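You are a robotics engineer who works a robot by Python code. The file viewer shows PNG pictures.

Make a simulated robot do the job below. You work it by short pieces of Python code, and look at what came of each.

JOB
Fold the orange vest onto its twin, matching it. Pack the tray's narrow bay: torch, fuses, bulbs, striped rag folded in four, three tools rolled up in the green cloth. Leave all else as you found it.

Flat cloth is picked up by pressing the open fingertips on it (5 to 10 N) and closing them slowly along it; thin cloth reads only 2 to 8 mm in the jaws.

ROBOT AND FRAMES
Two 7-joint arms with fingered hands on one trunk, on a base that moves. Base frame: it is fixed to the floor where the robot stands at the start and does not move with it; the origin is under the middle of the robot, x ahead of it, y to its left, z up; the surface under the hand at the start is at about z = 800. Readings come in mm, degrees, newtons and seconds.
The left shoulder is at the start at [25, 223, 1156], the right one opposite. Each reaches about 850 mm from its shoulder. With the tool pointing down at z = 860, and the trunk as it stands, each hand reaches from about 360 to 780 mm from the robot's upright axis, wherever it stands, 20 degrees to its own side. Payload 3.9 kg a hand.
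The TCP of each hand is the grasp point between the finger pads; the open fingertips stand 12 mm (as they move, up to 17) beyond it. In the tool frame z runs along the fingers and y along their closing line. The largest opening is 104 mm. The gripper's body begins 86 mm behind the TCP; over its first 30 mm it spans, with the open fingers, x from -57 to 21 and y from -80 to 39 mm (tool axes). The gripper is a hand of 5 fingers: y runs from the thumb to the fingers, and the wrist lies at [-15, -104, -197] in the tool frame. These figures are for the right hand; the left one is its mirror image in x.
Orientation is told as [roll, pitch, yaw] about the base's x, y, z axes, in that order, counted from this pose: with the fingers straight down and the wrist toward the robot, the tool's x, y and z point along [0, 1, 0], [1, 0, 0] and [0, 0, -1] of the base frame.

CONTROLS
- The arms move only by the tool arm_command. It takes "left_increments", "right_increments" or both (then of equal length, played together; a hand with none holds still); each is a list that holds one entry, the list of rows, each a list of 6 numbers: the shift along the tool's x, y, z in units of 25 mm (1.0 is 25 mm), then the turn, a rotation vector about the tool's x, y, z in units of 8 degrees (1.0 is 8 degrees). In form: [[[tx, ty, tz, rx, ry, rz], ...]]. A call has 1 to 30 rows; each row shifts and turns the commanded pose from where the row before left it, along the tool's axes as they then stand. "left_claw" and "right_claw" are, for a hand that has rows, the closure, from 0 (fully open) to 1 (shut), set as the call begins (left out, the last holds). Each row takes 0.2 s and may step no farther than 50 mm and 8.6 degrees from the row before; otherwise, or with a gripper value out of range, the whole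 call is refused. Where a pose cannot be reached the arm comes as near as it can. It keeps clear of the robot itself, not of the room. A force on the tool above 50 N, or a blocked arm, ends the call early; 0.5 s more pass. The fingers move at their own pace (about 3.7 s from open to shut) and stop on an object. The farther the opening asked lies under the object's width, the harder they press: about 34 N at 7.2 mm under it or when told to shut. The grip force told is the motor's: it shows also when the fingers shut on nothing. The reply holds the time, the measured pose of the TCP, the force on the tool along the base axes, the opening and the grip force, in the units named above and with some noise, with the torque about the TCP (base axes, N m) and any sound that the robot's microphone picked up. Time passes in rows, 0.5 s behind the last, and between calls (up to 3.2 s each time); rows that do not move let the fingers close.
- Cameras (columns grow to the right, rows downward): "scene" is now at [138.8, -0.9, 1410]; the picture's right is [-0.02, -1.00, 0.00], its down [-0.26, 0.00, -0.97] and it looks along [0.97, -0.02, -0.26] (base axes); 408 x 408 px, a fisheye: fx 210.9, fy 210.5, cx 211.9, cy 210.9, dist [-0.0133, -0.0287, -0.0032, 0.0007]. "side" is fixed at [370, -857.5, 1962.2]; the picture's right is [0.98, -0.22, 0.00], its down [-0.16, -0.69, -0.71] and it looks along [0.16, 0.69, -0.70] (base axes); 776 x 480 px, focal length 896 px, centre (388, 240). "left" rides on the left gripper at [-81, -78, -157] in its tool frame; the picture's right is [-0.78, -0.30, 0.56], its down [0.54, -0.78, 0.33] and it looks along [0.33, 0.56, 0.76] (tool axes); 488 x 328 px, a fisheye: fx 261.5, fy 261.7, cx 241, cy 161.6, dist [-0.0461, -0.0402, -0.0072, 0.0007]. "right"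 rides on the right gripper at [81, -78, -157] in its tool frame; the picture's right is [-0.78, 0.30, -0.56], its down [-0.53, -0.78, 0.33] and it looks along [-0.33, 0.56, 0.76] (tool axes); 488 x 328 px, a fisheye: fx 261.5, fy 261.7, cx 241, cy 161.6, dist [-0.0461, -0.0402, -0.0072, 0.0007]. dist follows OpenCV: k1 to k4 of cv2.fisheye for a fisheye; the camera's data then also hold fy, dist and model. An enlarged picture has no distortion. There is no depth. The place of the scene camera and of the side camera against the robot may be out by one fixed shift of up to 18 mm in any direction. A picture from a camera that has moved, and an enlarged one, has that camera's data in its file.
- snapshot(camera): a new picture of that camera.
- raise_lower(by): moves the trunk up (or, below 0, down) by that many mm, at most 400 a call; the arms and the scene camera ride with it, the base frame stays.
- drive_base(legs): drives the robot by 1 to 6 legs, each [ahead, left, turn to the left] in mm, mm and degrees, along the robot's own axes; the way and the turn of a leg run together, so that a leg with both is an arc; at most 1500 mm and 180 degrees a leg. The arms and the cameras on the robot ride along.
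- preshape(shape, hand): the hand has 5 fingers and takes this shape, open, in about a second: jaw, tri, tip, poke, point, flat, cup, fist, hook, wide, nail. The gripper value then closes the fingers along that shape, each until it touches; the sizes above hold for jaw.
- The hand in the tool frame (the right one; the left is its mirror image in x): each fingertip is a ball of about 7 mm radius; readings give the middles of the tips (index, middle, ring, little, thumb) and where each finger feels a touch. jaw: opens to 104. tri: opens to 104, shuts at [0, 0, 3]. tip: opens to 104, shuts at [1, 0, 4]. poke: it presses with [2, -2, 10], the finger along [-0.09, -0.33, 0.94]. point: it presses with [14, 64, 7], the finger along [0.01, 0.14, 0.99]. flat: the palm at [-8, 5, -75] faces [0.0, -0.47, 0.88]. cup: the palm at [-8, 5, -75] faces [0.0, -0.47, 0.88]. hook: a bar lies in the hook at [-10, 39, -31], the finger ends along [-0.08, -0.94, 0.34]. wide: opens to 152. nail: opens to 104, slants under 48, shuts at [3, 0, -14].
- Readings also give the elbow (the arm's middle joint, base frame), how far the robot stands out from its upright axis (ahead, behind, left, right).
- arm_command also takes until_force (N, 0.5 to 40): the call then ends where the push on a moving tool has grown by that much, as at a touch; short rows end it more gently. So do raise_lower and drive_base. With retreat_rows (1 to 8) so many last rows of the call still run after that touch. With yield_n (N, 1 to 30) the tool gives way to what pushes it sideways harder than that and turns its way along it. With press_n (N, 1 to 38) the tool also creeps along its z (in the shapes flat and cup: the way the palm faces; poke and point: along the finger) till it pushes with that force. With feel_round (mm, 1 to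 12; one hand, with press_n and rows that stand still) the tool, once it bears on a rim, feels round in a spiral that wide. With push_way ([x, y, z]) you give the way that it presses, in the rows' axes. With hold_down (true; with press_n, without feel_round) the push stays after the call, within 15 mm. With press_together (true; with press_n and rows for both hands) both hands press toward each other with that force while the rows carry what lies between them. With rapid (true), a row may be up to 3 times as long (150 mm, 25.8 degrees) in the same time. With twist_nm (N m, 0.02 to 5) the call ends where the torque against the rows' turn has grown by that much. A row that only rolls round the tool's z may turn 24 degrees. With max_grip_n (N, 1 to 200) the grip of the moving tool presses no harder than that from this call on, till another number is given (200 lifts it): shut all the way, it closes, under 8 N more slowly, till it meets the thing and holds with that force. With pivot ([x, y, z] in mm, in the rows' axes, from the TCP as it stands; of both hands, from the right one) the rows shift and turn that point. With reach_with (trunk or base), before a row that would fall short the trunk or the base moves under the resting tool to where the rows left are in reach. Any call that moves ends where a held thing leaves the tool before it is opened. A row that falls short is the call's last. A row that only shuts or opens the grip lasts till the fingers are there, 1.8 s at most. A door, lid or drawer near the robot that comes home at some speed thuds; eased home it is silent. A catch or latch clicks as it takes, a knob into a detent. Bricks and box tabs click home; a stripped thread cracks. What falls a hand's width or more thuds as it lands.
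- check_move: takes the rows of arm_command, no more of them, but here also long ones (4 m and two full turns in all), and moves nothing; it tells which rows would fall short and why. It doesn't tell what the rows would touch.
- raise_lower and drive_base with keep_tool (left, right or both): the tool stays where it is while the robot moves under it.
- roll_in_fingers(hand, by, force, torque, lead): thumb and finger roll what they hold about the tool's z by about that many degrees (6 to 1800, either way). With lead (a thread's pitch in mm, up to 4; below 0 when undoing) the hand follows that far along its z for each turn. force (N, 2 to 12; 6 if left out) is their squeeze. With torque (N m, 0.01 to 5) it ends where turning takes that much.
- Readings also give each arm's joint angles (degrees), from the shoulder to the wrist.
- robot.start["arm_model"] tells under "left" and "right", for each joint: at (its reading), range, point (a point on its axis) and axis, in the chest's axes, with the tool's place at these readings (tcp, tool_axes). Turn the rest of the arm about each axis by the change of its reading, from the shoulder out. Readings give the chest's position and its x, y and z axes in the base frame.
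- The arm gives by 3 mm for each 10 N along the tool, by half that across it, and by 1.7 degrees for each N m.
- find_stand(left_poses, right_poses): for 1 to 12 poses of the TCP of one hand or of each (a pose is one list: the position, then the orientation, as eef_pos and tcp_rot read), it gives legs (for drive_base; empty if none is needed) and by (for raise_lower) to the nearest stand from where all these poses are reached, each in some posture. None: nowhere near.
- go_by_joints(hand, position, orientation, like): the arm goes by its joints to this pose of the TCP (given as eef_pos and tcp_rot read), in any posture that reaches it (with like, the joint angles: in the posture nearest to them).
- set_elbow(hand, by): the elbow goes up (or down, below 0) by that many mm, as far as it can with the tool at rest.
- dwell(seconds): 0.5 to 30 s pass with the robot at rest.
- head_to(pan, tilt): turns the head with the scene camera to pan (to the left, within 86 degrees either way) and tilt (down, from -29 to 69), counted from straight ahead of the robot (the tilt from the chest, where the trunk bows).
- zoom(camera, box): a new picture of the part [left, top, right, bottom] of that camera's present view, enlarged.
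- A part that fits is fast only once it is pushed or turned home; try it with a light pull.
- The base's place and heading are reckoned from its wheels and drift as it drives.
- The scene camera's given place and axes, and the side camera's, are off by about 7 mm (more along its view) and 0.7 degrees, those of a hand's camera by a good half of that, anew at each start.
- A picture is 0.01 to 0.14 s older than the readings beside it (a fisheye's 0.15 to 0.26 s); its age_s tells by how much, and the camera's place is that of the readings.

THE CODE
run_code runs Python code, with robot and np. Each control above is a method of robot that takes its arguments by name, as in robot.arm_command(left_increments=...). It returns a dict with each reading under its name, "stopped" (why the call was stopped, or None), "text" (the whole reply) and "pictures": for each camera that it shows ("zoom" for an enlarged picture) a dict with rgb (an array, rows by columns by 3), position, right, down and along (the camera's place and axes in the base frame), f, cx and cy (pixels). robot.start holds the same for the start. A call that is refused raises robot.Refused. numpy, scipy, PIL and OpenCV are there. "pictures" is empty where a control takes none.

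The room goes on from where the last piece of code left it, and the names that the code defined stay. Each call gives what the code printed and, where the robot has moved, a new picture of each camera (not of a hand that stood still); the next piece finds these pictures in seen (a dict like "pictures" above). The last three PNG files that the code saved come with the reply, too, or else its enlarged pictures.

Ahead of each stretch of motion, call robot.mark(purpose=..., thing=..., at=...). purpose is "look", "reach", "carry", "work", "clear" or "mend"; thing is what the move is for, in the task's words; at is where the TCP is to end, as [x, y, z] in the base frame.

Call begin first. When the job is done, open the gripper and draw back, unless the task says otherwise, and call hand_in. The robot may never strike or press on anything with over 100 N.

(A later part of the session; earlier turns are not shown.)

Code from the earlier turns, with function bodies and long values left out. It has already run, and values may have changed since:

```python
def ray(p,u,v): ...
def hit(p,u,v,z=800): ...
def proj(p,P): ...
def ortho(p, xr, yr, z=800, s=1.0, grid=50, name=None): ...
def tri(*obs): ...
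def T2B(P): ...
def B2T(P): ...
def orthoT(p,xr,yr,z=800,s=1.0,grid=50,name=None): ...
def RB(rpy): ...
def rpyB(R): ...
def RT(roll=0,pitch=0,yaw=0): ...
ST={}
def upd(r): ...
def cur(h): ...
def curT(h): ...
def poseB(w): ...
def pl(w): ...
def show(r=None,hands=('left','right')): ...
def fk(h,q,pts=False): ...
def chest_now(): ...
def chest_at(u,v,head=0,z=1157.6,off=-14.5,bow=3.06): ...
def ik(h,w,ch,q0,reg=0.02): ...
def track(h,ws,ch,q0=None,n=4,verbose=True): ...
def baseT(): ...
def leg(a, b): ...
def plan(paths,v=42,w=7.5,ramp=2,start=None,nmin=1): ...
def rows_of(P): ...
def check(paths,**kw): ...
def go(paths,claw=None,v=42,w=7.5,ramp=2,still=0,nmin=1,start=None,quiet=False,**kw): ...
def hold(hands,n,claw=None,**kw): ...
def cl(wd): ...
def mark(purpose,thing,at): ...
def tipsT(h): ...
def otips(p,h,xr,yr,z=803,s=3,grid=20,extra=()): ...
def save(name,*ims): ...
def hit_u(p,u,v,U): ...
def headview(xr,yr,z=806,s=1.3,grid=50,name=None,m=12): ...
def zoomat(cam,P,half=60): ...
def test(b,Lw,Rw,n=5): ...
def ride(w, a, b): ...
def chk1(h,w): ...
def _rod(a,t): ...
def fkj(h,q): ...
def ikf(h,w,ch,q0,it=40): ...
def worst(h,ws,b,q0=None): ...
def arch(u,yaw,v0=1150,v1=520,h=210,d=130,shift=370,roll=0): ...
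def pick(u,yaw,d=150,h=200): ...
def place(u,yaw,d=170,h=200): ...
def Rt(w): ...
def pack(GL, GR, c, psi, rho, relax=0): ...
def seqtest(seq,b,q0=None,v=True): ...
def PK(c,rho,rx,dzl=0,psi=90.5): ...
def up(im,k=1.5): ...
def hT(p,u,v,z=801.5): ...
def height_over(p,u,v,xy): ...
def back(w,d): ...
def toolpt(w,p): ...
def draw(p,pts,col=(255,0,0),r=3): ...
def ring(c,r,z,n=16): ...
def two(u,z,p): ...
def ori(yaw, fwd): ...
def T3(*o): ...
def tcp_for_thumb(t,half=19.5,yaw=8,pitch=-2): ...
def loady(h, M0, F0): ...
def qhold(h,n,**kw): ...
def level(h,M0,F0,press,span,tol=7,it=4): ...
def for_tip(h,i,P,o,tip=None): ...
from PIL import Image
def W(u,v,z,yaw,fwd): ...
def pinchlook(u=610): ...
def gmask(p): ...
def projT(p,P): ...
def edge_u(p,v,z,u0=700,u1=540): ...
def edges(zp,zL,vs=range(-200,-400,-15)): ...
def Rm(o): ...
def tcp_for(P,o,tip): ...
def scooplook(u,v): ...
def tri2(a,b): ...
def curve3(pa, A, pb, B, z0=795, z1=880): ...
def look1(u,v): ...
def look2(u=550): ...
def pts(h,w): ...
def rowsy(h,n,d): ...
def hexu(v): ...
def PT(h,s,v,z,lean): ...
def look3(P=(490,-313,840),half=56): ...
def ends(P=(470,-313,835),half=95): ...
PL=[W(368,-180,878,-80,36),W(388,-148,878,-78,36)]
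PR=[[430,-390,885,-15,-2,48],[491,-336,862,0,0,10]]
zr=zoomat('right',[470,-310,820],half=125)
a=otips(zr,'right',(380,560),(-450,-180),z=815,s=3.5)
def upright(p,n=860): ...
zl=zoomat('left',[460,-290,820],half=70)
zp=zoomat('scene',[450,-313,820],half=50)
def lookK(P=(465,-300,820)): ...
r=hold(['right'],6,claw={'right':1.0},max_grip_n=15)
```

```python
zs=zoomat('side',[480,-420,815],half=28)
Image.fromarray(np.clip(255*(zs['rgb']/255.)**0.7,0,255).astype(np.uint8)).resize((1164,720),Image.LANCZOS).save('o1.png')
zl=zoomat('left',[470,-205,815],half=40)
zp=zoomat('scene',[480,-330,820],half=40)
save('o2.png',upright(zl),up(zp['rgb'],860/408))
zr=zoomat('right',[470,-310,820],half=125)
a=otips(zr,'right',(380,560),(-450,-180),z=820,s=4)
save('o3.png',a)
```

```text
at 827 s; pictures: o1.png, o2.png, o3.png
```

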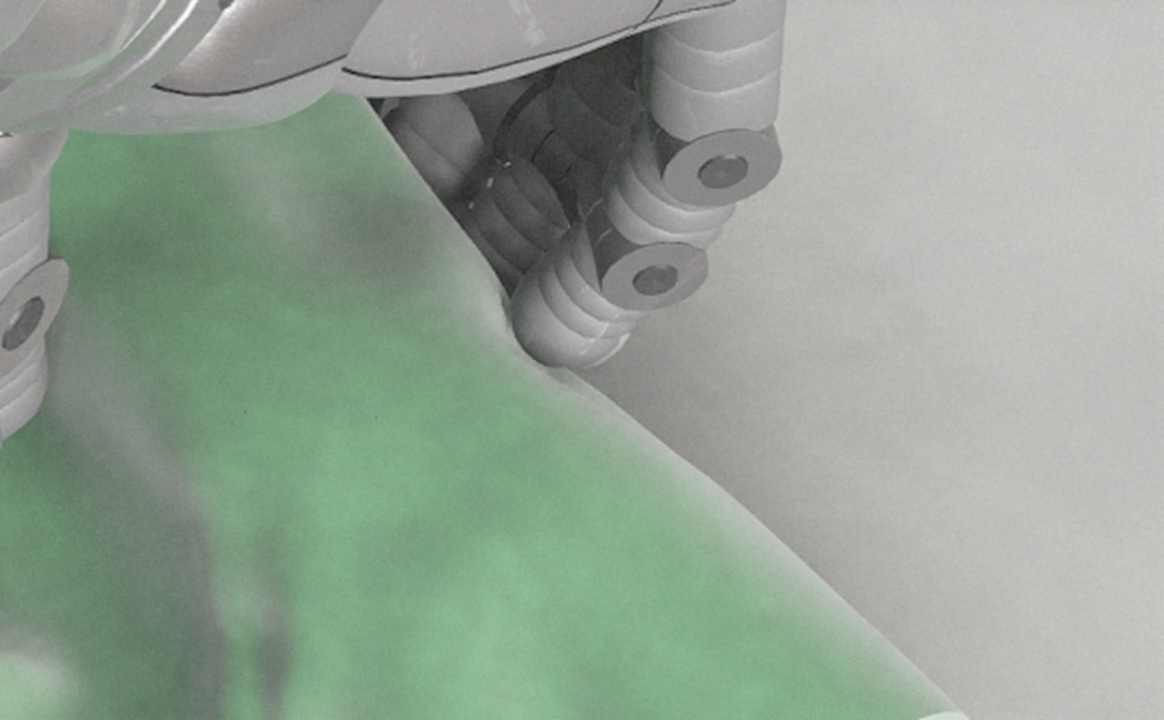

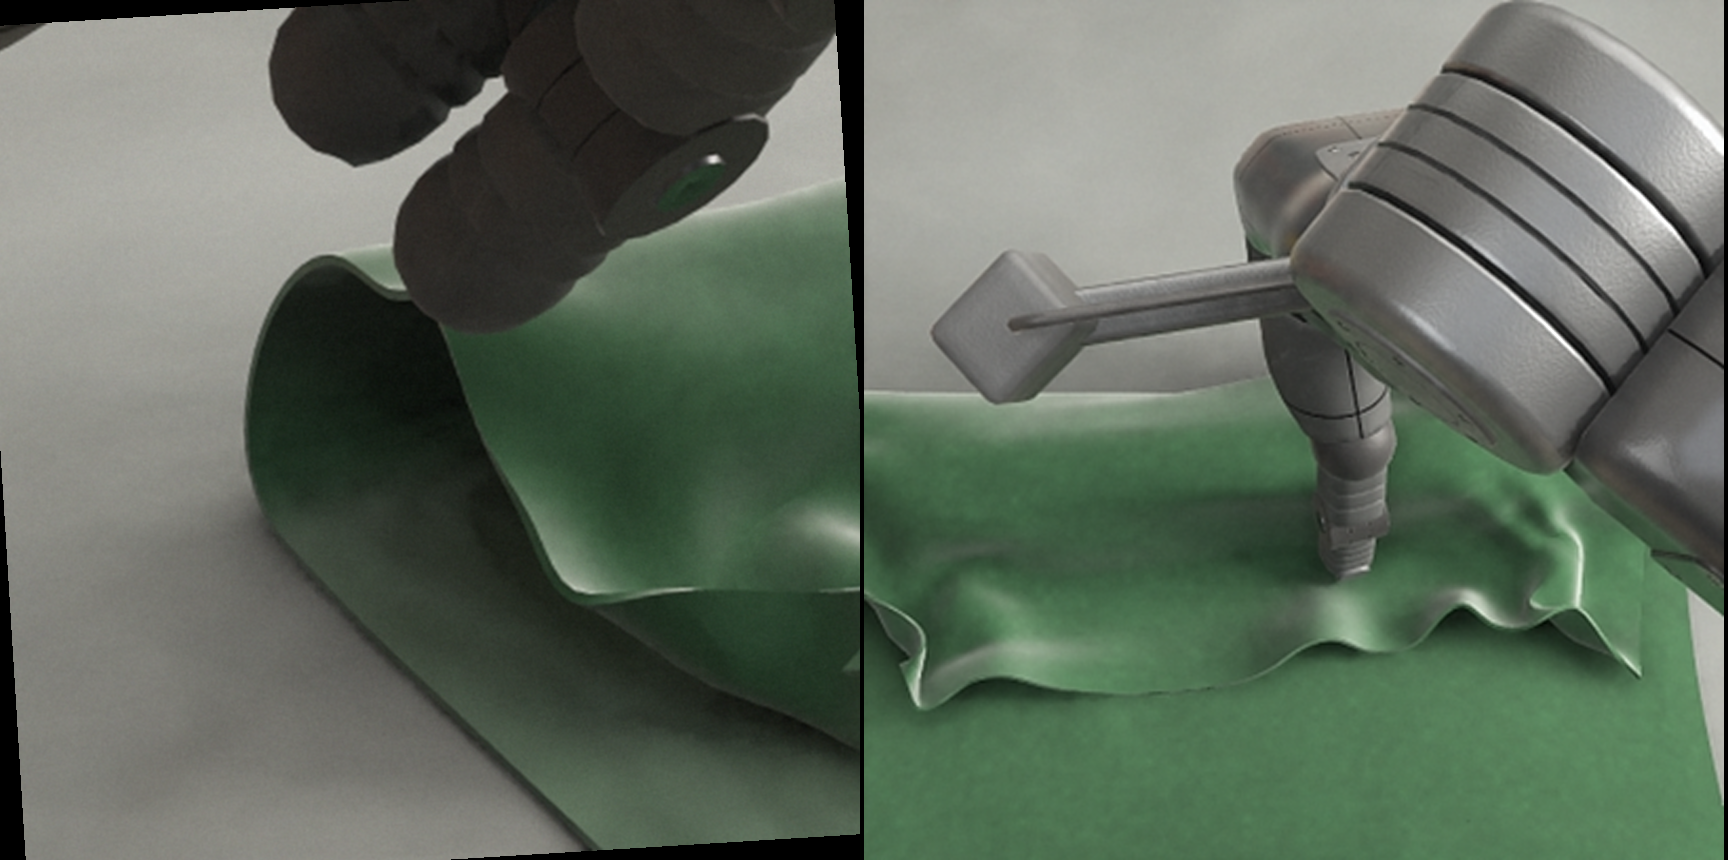

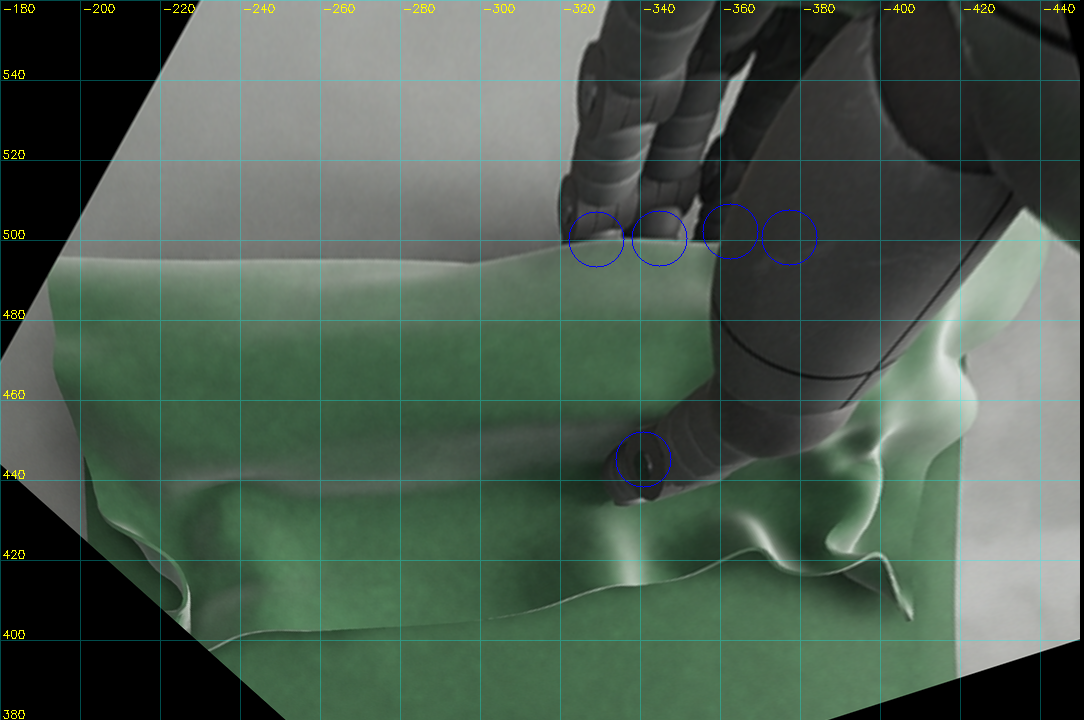

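```python
mark('work','green cloth, tuck the flap under the tools',[440,-340,820])
r=go({'right':[[485,-337,829,0,0,10.3]]},v=4,ramp=1,still=4)
print(ST['right_fingertips'],ST['right_touch'],ST.get('right_mean force'),ST['right_moment'])
lookK((455,-300,825))
```

```text
R [ 485.3 -337.1  827.1    0.3    0.4   10.2] F [ 0.   0.1 -1.9] w 22.3 g 14.5 q [38, 13, -48, 105, 13, -90, 41]
t 828.8 base [   6.3 -311.8] -0.2 chest [  -9.6 -313.5 1161.3] trunk [-276.0, 115.0]
[[7.7, 13.2, 5.7], [-10.5, 9.9, 6.4], [-28.3, 8.5, 1.3], [-42.0, 2.4, -11.7], [3.4, -43.8, 2.9]] [[9.2, 6.8, 2.3], None, None, None, [2.8, -37.7, 5.0]] [-0.11, 0.13, -2.01] [-0.13, 0.21, -0.05]
at 829 s; pictures: scene, right, side, o1.png, o2.png
```

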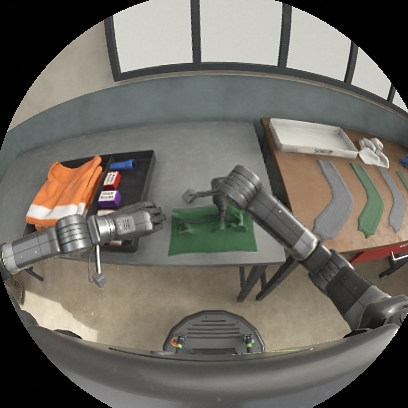

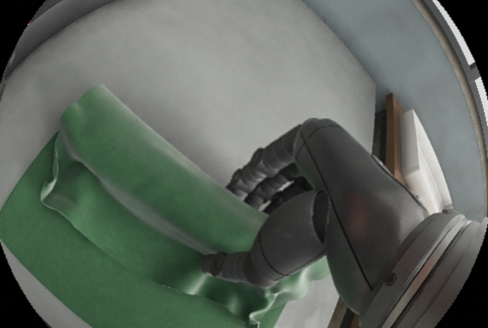

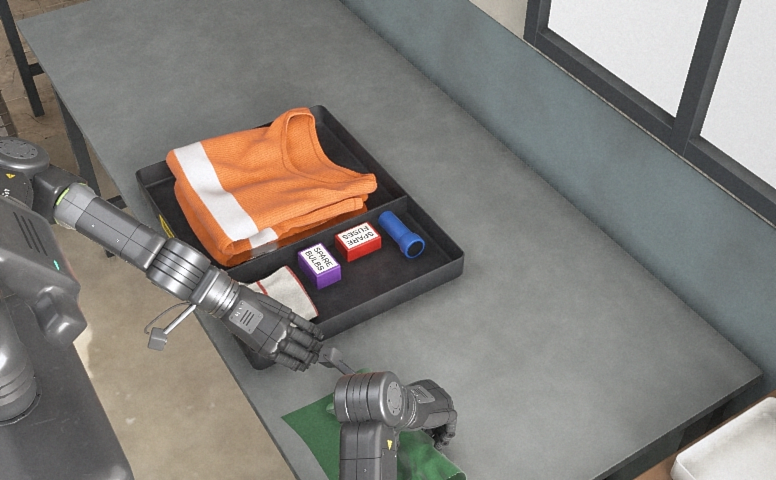

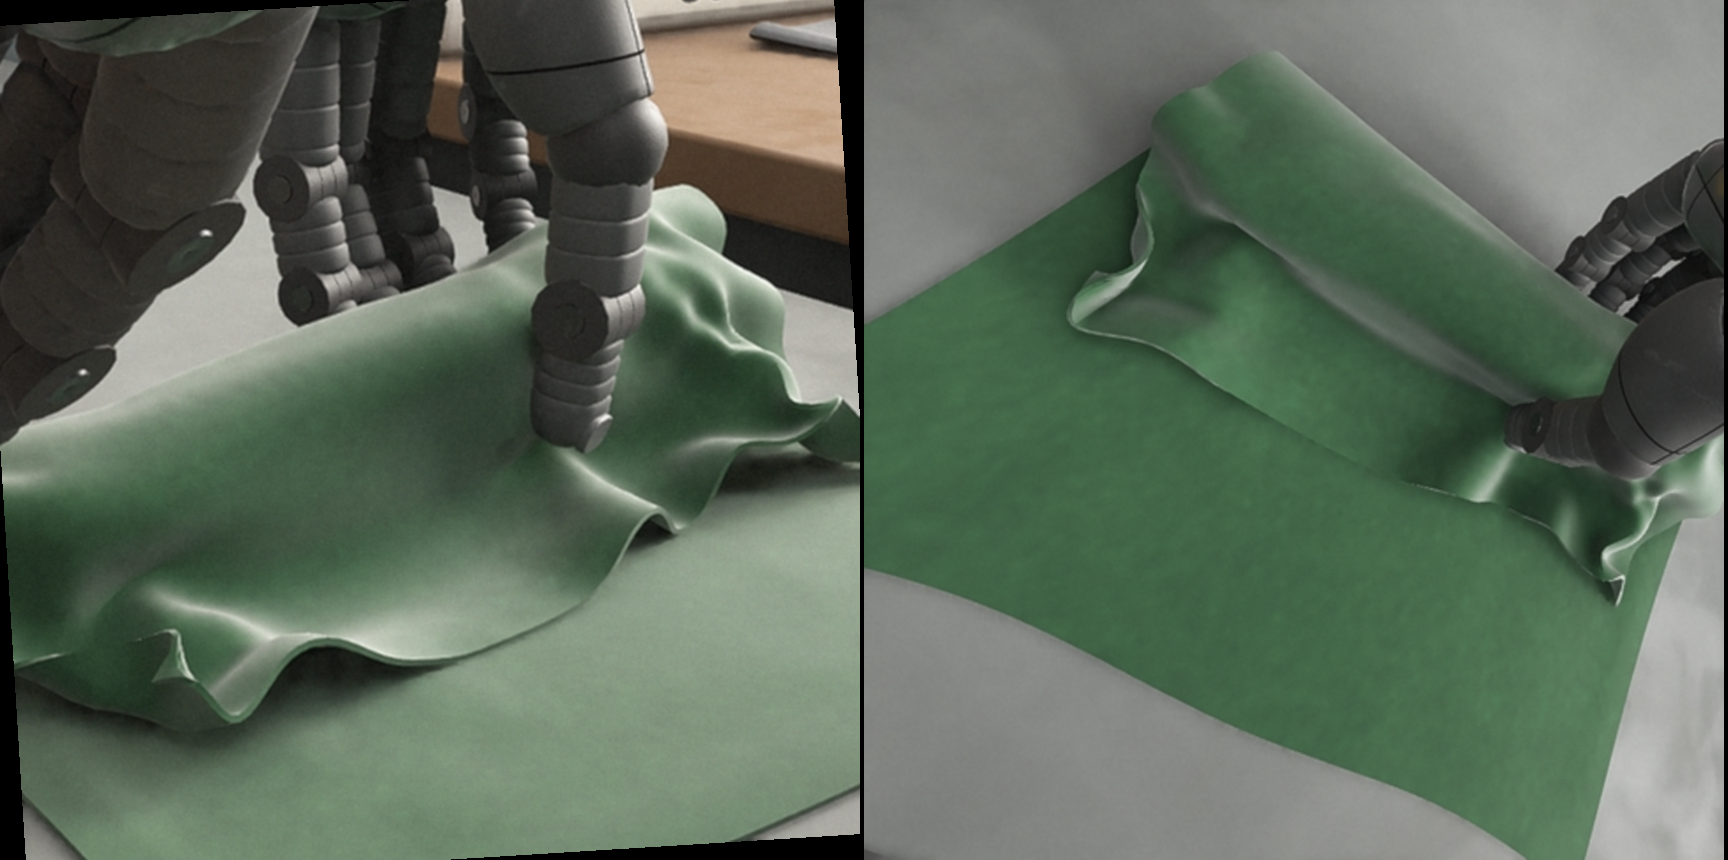

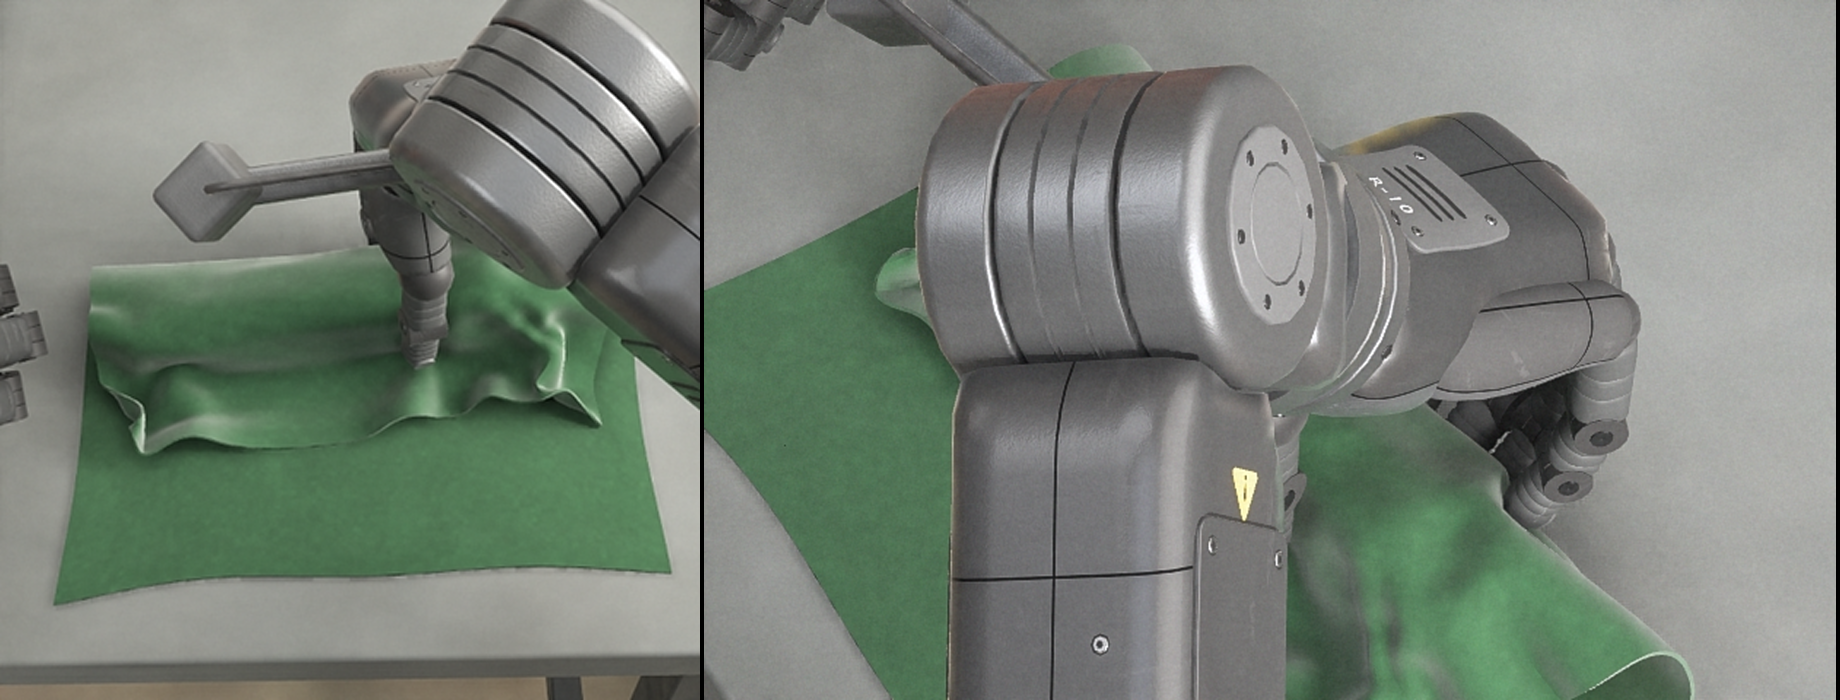

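```python
r=hold(['right'],4,claw={'right':1.0},max_grip_n=26)
print(ST['right_fingertips'],ST['right_touch'],ST.get('right_mean force'),ST['right_moment'])
r=go({'right':[[482,-338,834,8,0,10.3]]},v=4,w=2,ramp=1,still=4)
print(ST['right_fingertips'],ST['right_touch'],ST.get('right_mean force'),ST['right_moment'])
lookK((455,-300,825))
```

```text
R [ 485.4 -336.9  827.5    0.4    0.3   10.2] F [ 0.3  0.1 -1.7] w 9.2 g 22.2 q [38, 13, -48, 105, 13, -89, 41]
t 830.1 base [   6.3 -311.8] -0.2 chest [  -9.6 -313.6 1161.3] trunk [-276.0, 115.0]
[[5.9, 10.9, 5.8], [-11.6, 7.8, 6.8], [-27.3, 7.0, 0.7], [-42.0, 2.4, -11.7], [6.4, -42.7, 3.1]] [[7.1, 6.5, 4.2], [-11.1, 2.3, 6.4], None, None, [5.1, -38.2, 4.7]] [0.04, 0.07, -1.77] [-0.05, 0.16, -0.06]
R [ 482.3 -338.1  833.     7.7   -0.3   10.1] F [-0.3  0.1 -2.6] w 7.1 g 25.9 q [36, 16, -44, 108, 18, -85, 43]
t 832.2 base [   6.3 -311.8] -0.2 chest [  -9.6 -313.6 1161.5] trunk [-276.0, 115.0]
[[6.9, 11.9, 5.8], [-11.8, 6.7, 6.9], [-27.3, 7.0, 0.7], [-42.0, 2.4, -11.7], [6.4, -44.1, 2.9]] [[7.6, 5.8, 5.2], [-10.0, 1.3, 5.9], None, None, [3.4, -37.9, 4.2]] [0.0, 0.2, -2.65] [-0.13, 0.11, -0.03]
at 835 s; pictures: scene, right, side, o1.png, o2.png
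```

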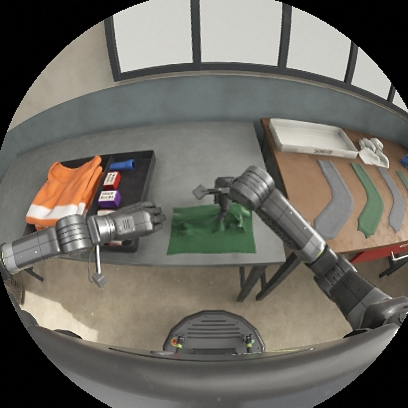

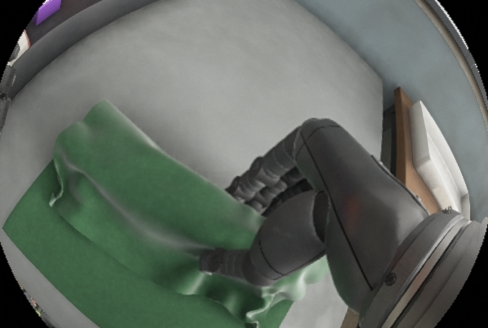

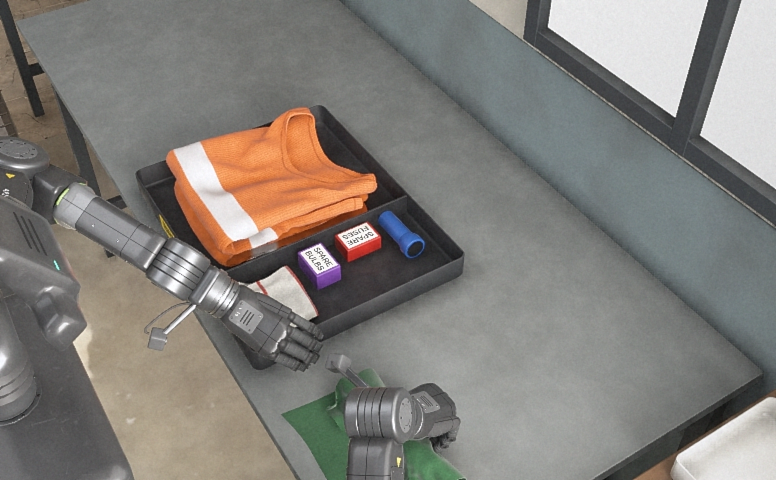

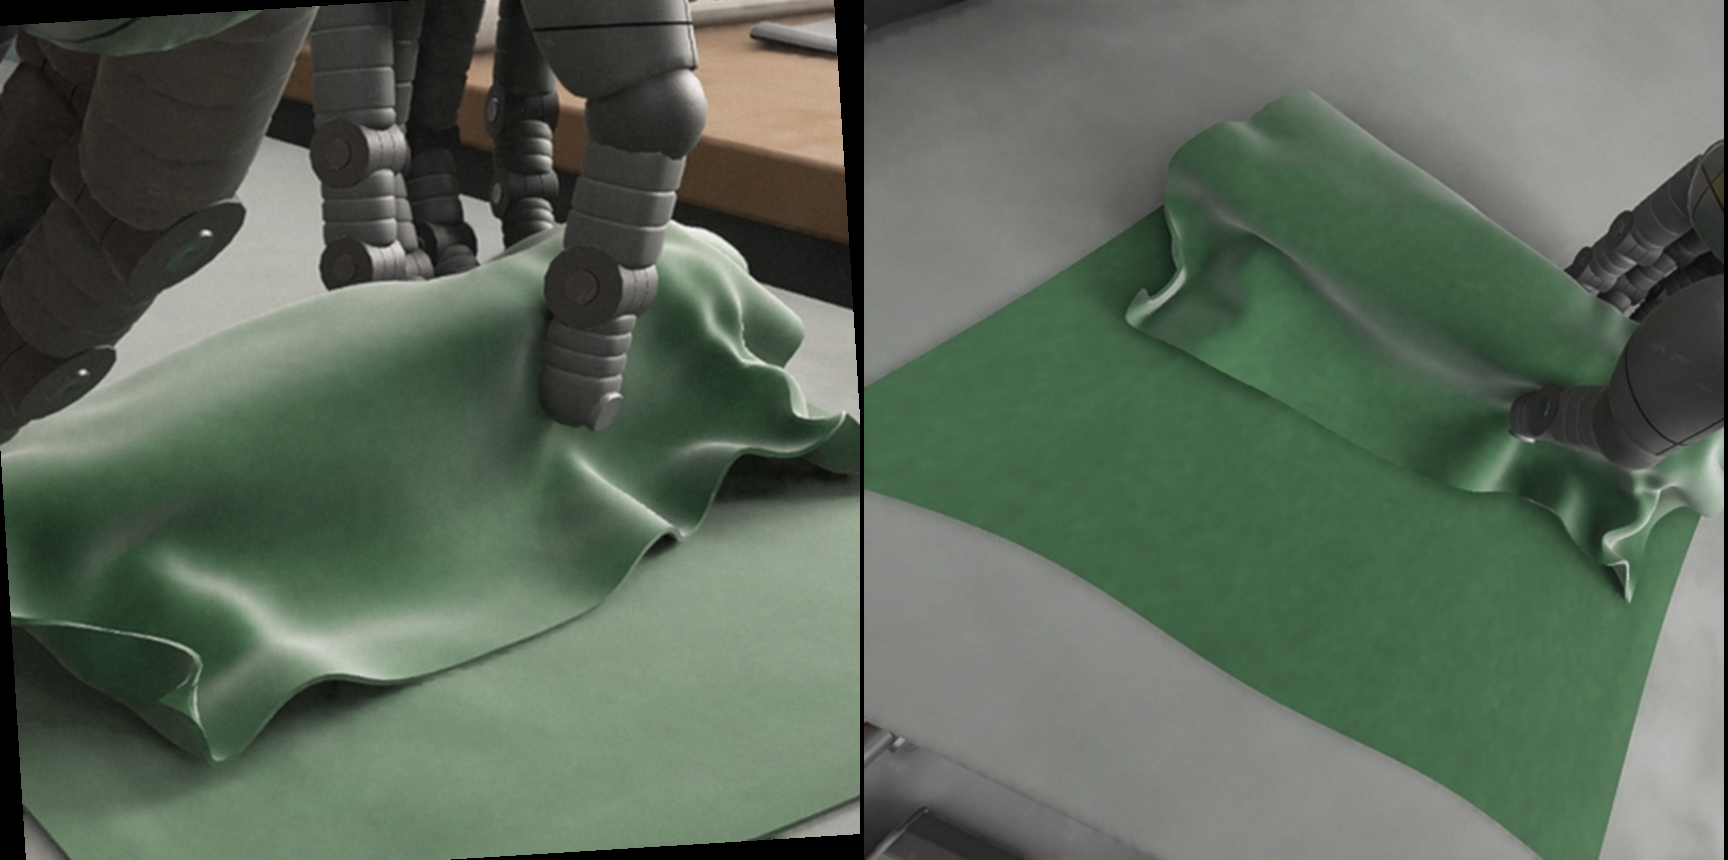

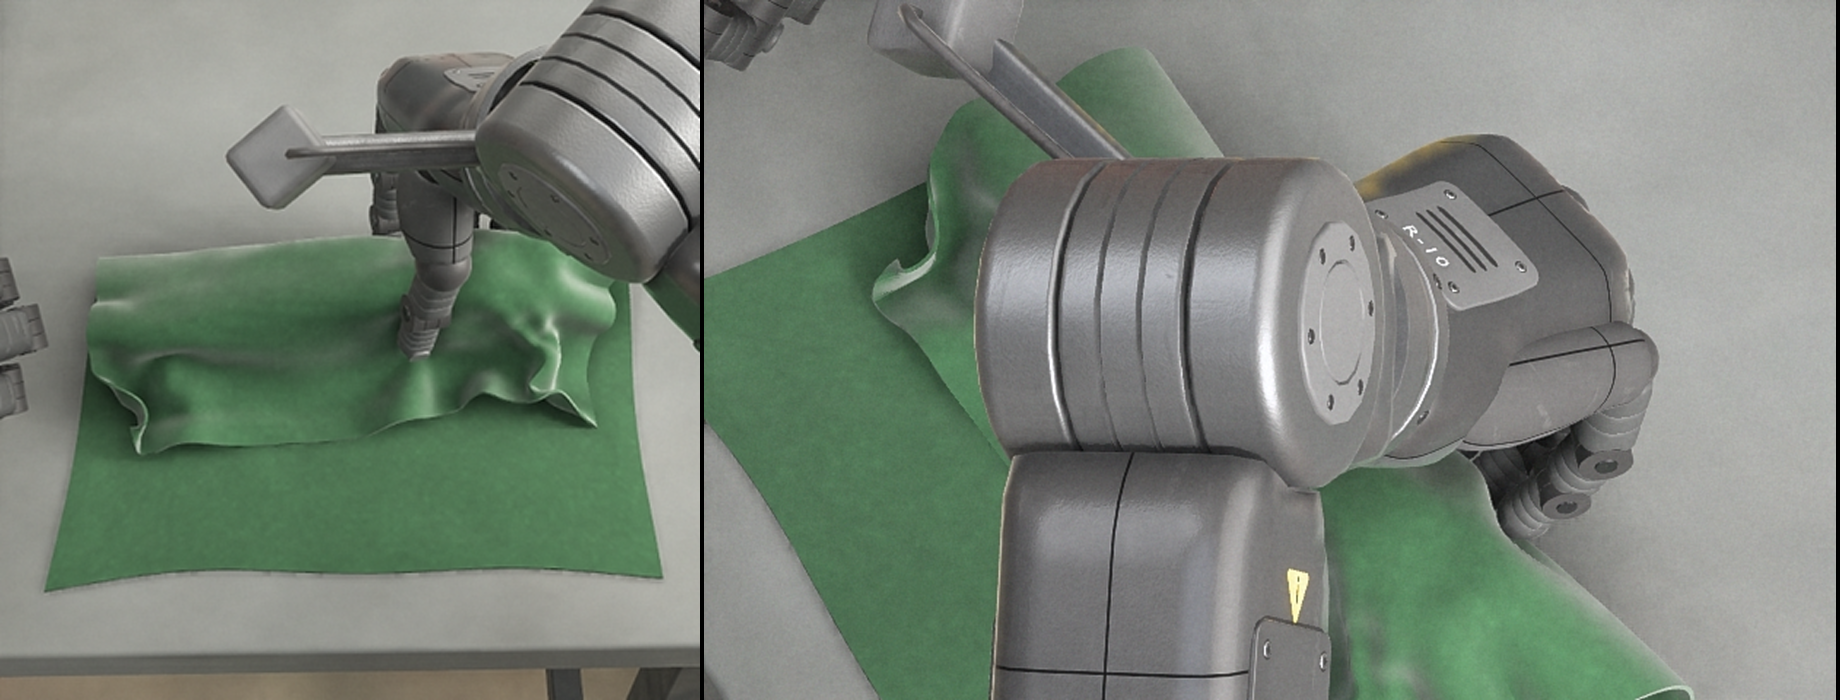

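```python
r=go({'right':[[466,-340,858,9,-6,10.3]]},v=6,w=2,ramp=1,still=3)
print(ST['right_fingertips'],ST['right_touch'],ST.get('right_mean force'),ST['right_moment'])
lookK((435,-300,835))
```

```text
R [ 465.6 -340.1  859.3    9.2   -5.9   10.3] F [ 0.3  0.1 -2.9] w 7.1 g 25.6 q [33, 18, -44, 116, 15, -85, 45]
t 837.3 base [   6.3 -311.8] -0.2 chest [  -9.7 -313.6 1161.5] trunk [-276.0, 115.0]
[[6.9, 11.9, 5.8], [-11.8, 6.7, 6.9], [-27.3, 7.0, 0.7], [-42.0, 2.4, -11.7], [6.4, -44.1, 2.9]] [[8.1, 7.2, 4.5], [-10.0, 1.4, 5.4], None, None, [3.4, -37.6, 4.5]] [0.28, 0.19, -2.85] [-0.12, 0.12, -0.01]
at 837 s; pictures: scene, right, side, o1.png, o2.png
```

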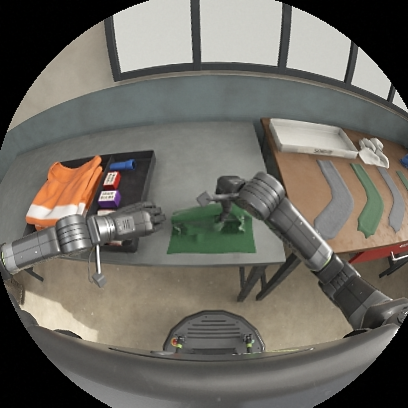

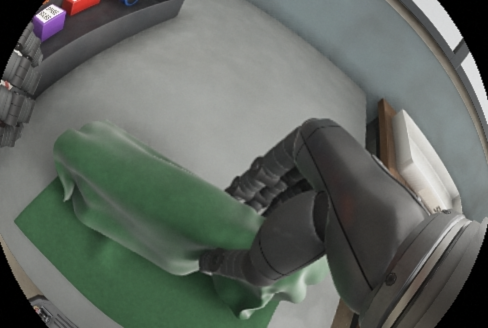

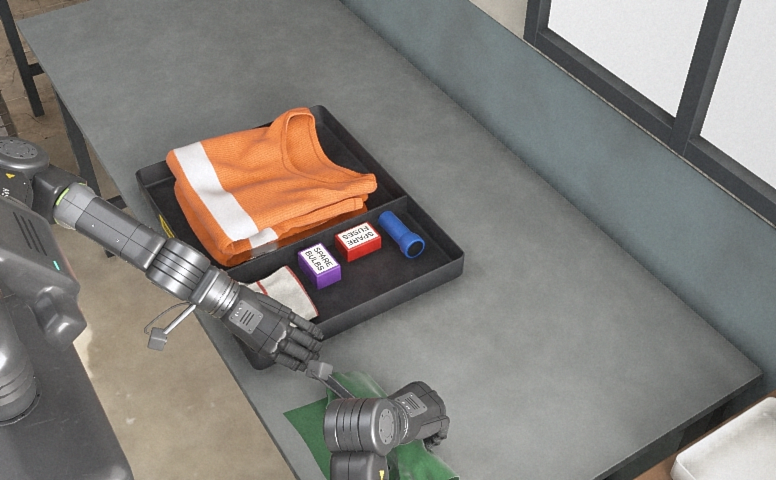

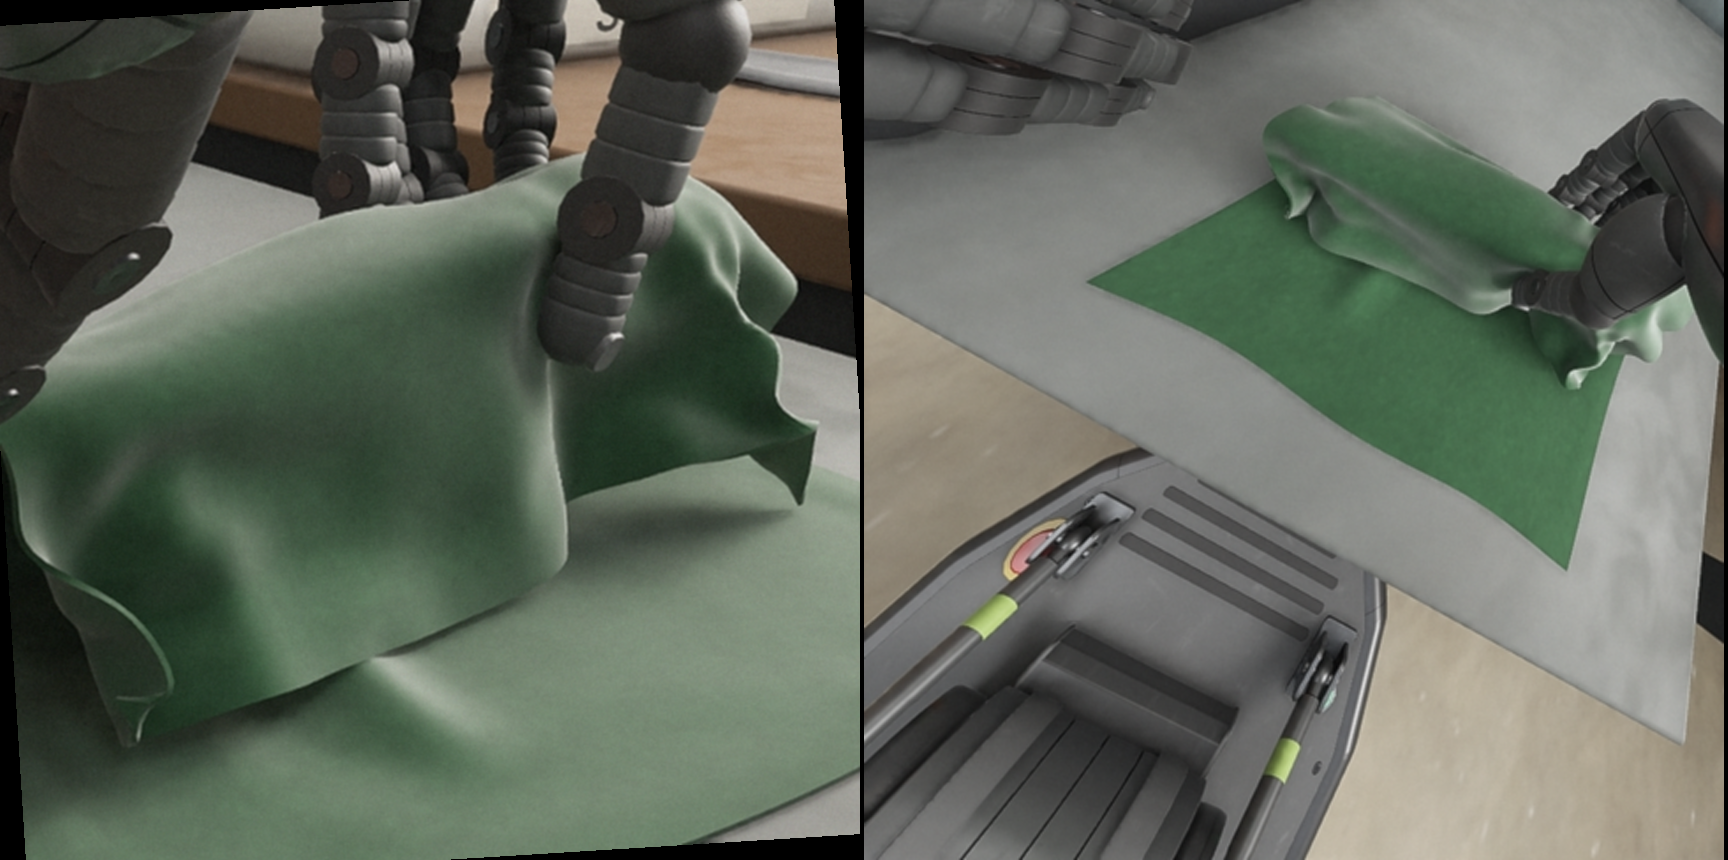

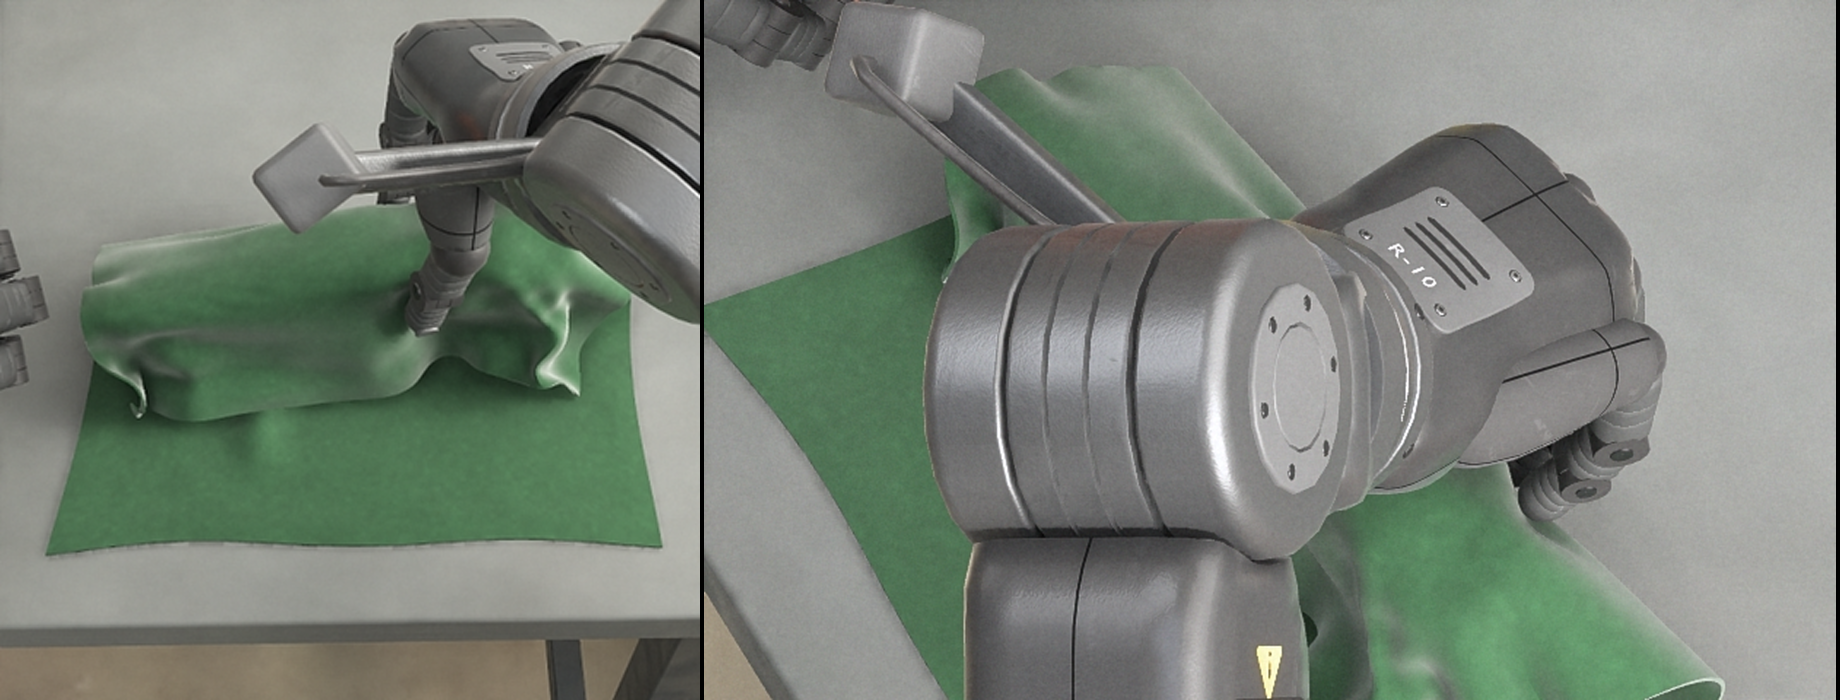

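```python
r=go({'right':[[442,-342,862,10,-8,10.3],[422,-344,853,10,-8,10.3],[411,-345,838,10,-6,10.3]]},v=7,w=2,ramp=1)
print(ST['right_wrist_force'])
lookK((400,-300,825))
```

```text
R [ 410.8 -344.8  837.5    9.8   -6.2   10.3] F [ 0.2  0.3 -2.4] w 7.1 g 25.6 q [25, 22, -46, 125, 9, -84, 48]
t 840.0 base [   6.3 -311.8] -0.2 chest [ -10.1 -313.8 1161.5] trunk [-276.0, 115.0]
[0.1, 0.3, -2.4]
at 840 s; pictures: scene, right, side, o1.png, o2.png
```

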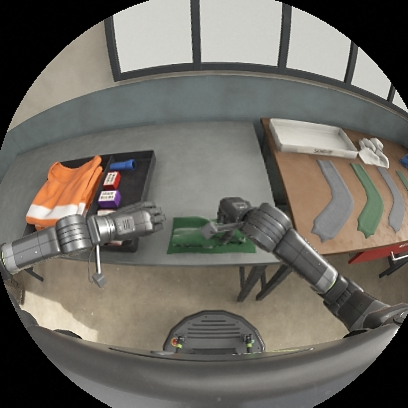

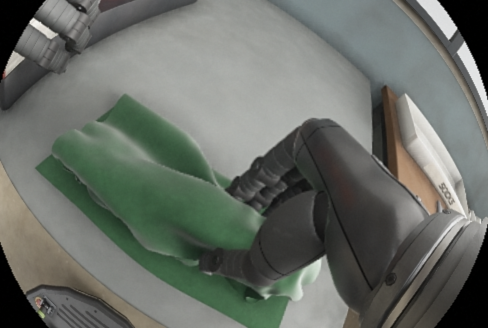

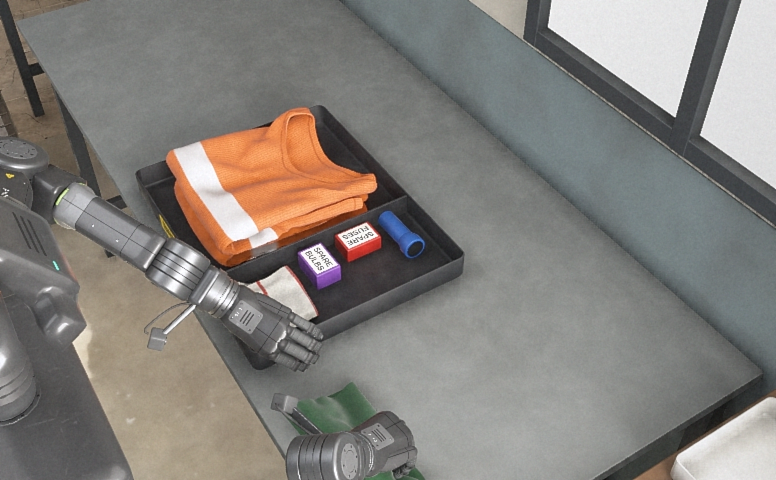

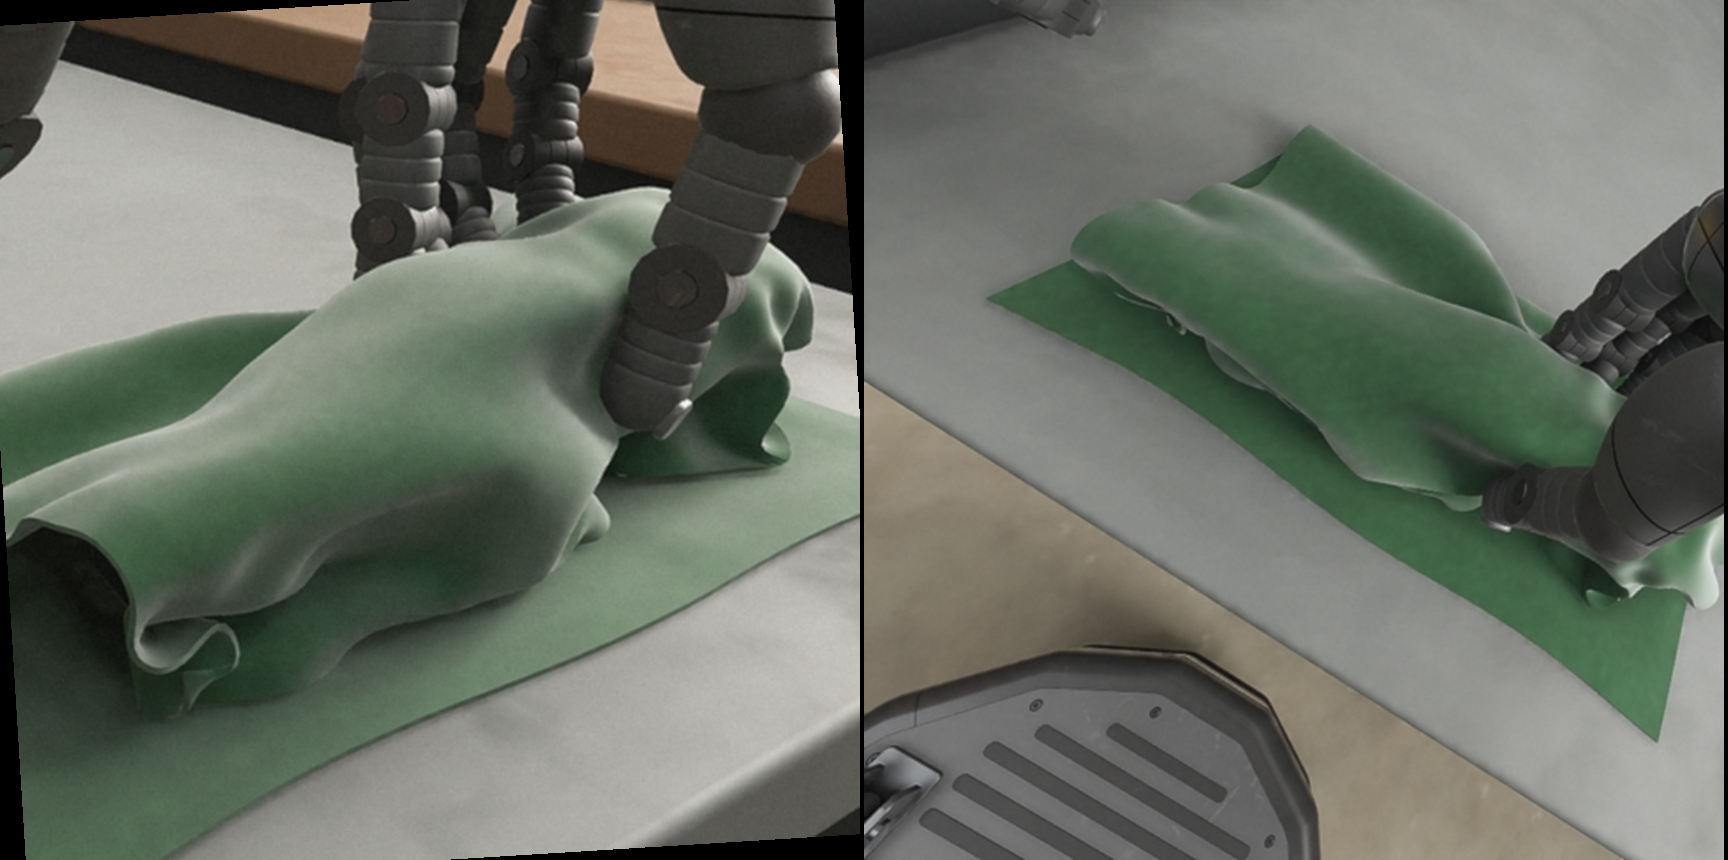

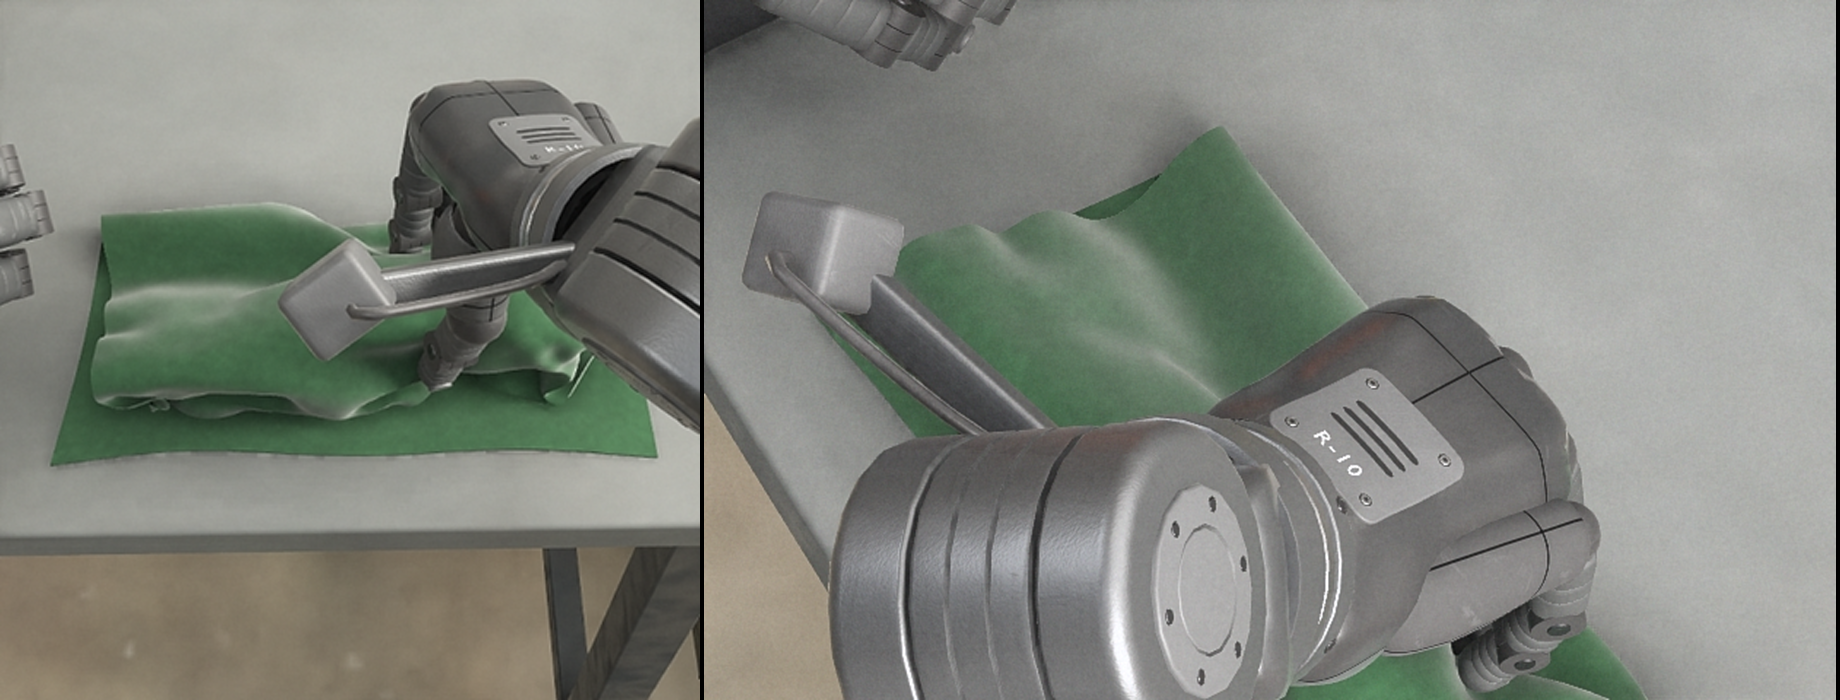

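```python
r=go({'right':[[400,-346,832,11,-4,10.3],[394,-347,823,11,-2,10.3]]},v=4,w=1.5,ramp=1,still=2)
print(ST['right_wrist_force'],ST['right_moment'])
print(ST['right_fingertips'],ST['right_touch'])
lookK((390,-300,820))
```

```text
R [ 394.  -346.9  824.1   11.2   -2.2   10.2] F [1.5 0.6 0.2] w 7.1 g 26.1 q [23, 22, -45, 125, 12, -85, 48]
t 842.1 base [   6.3 -311.8] -0.2 chest [ -10.4 -313.7 1161.5] trunk [-276.0, 115.0]
[1.2, 1.0, 0.2] [-0.19, 0.15, -0.02]
[[6.9, 11.9, 5.8], [-11.8, 6.7, 6.9], [-26.9, 5.4, 0.5], [-42.0, 2.4, -11.7], [6.4, -44.1, 2.9]] [[7.8, 6.3, 5.4], [-9.9, 2.2, 5.9], None, None, [4.0, -38.2, 5.9]]
at 842 s; pictures: scene, right, side, o1.png, o2.png
```

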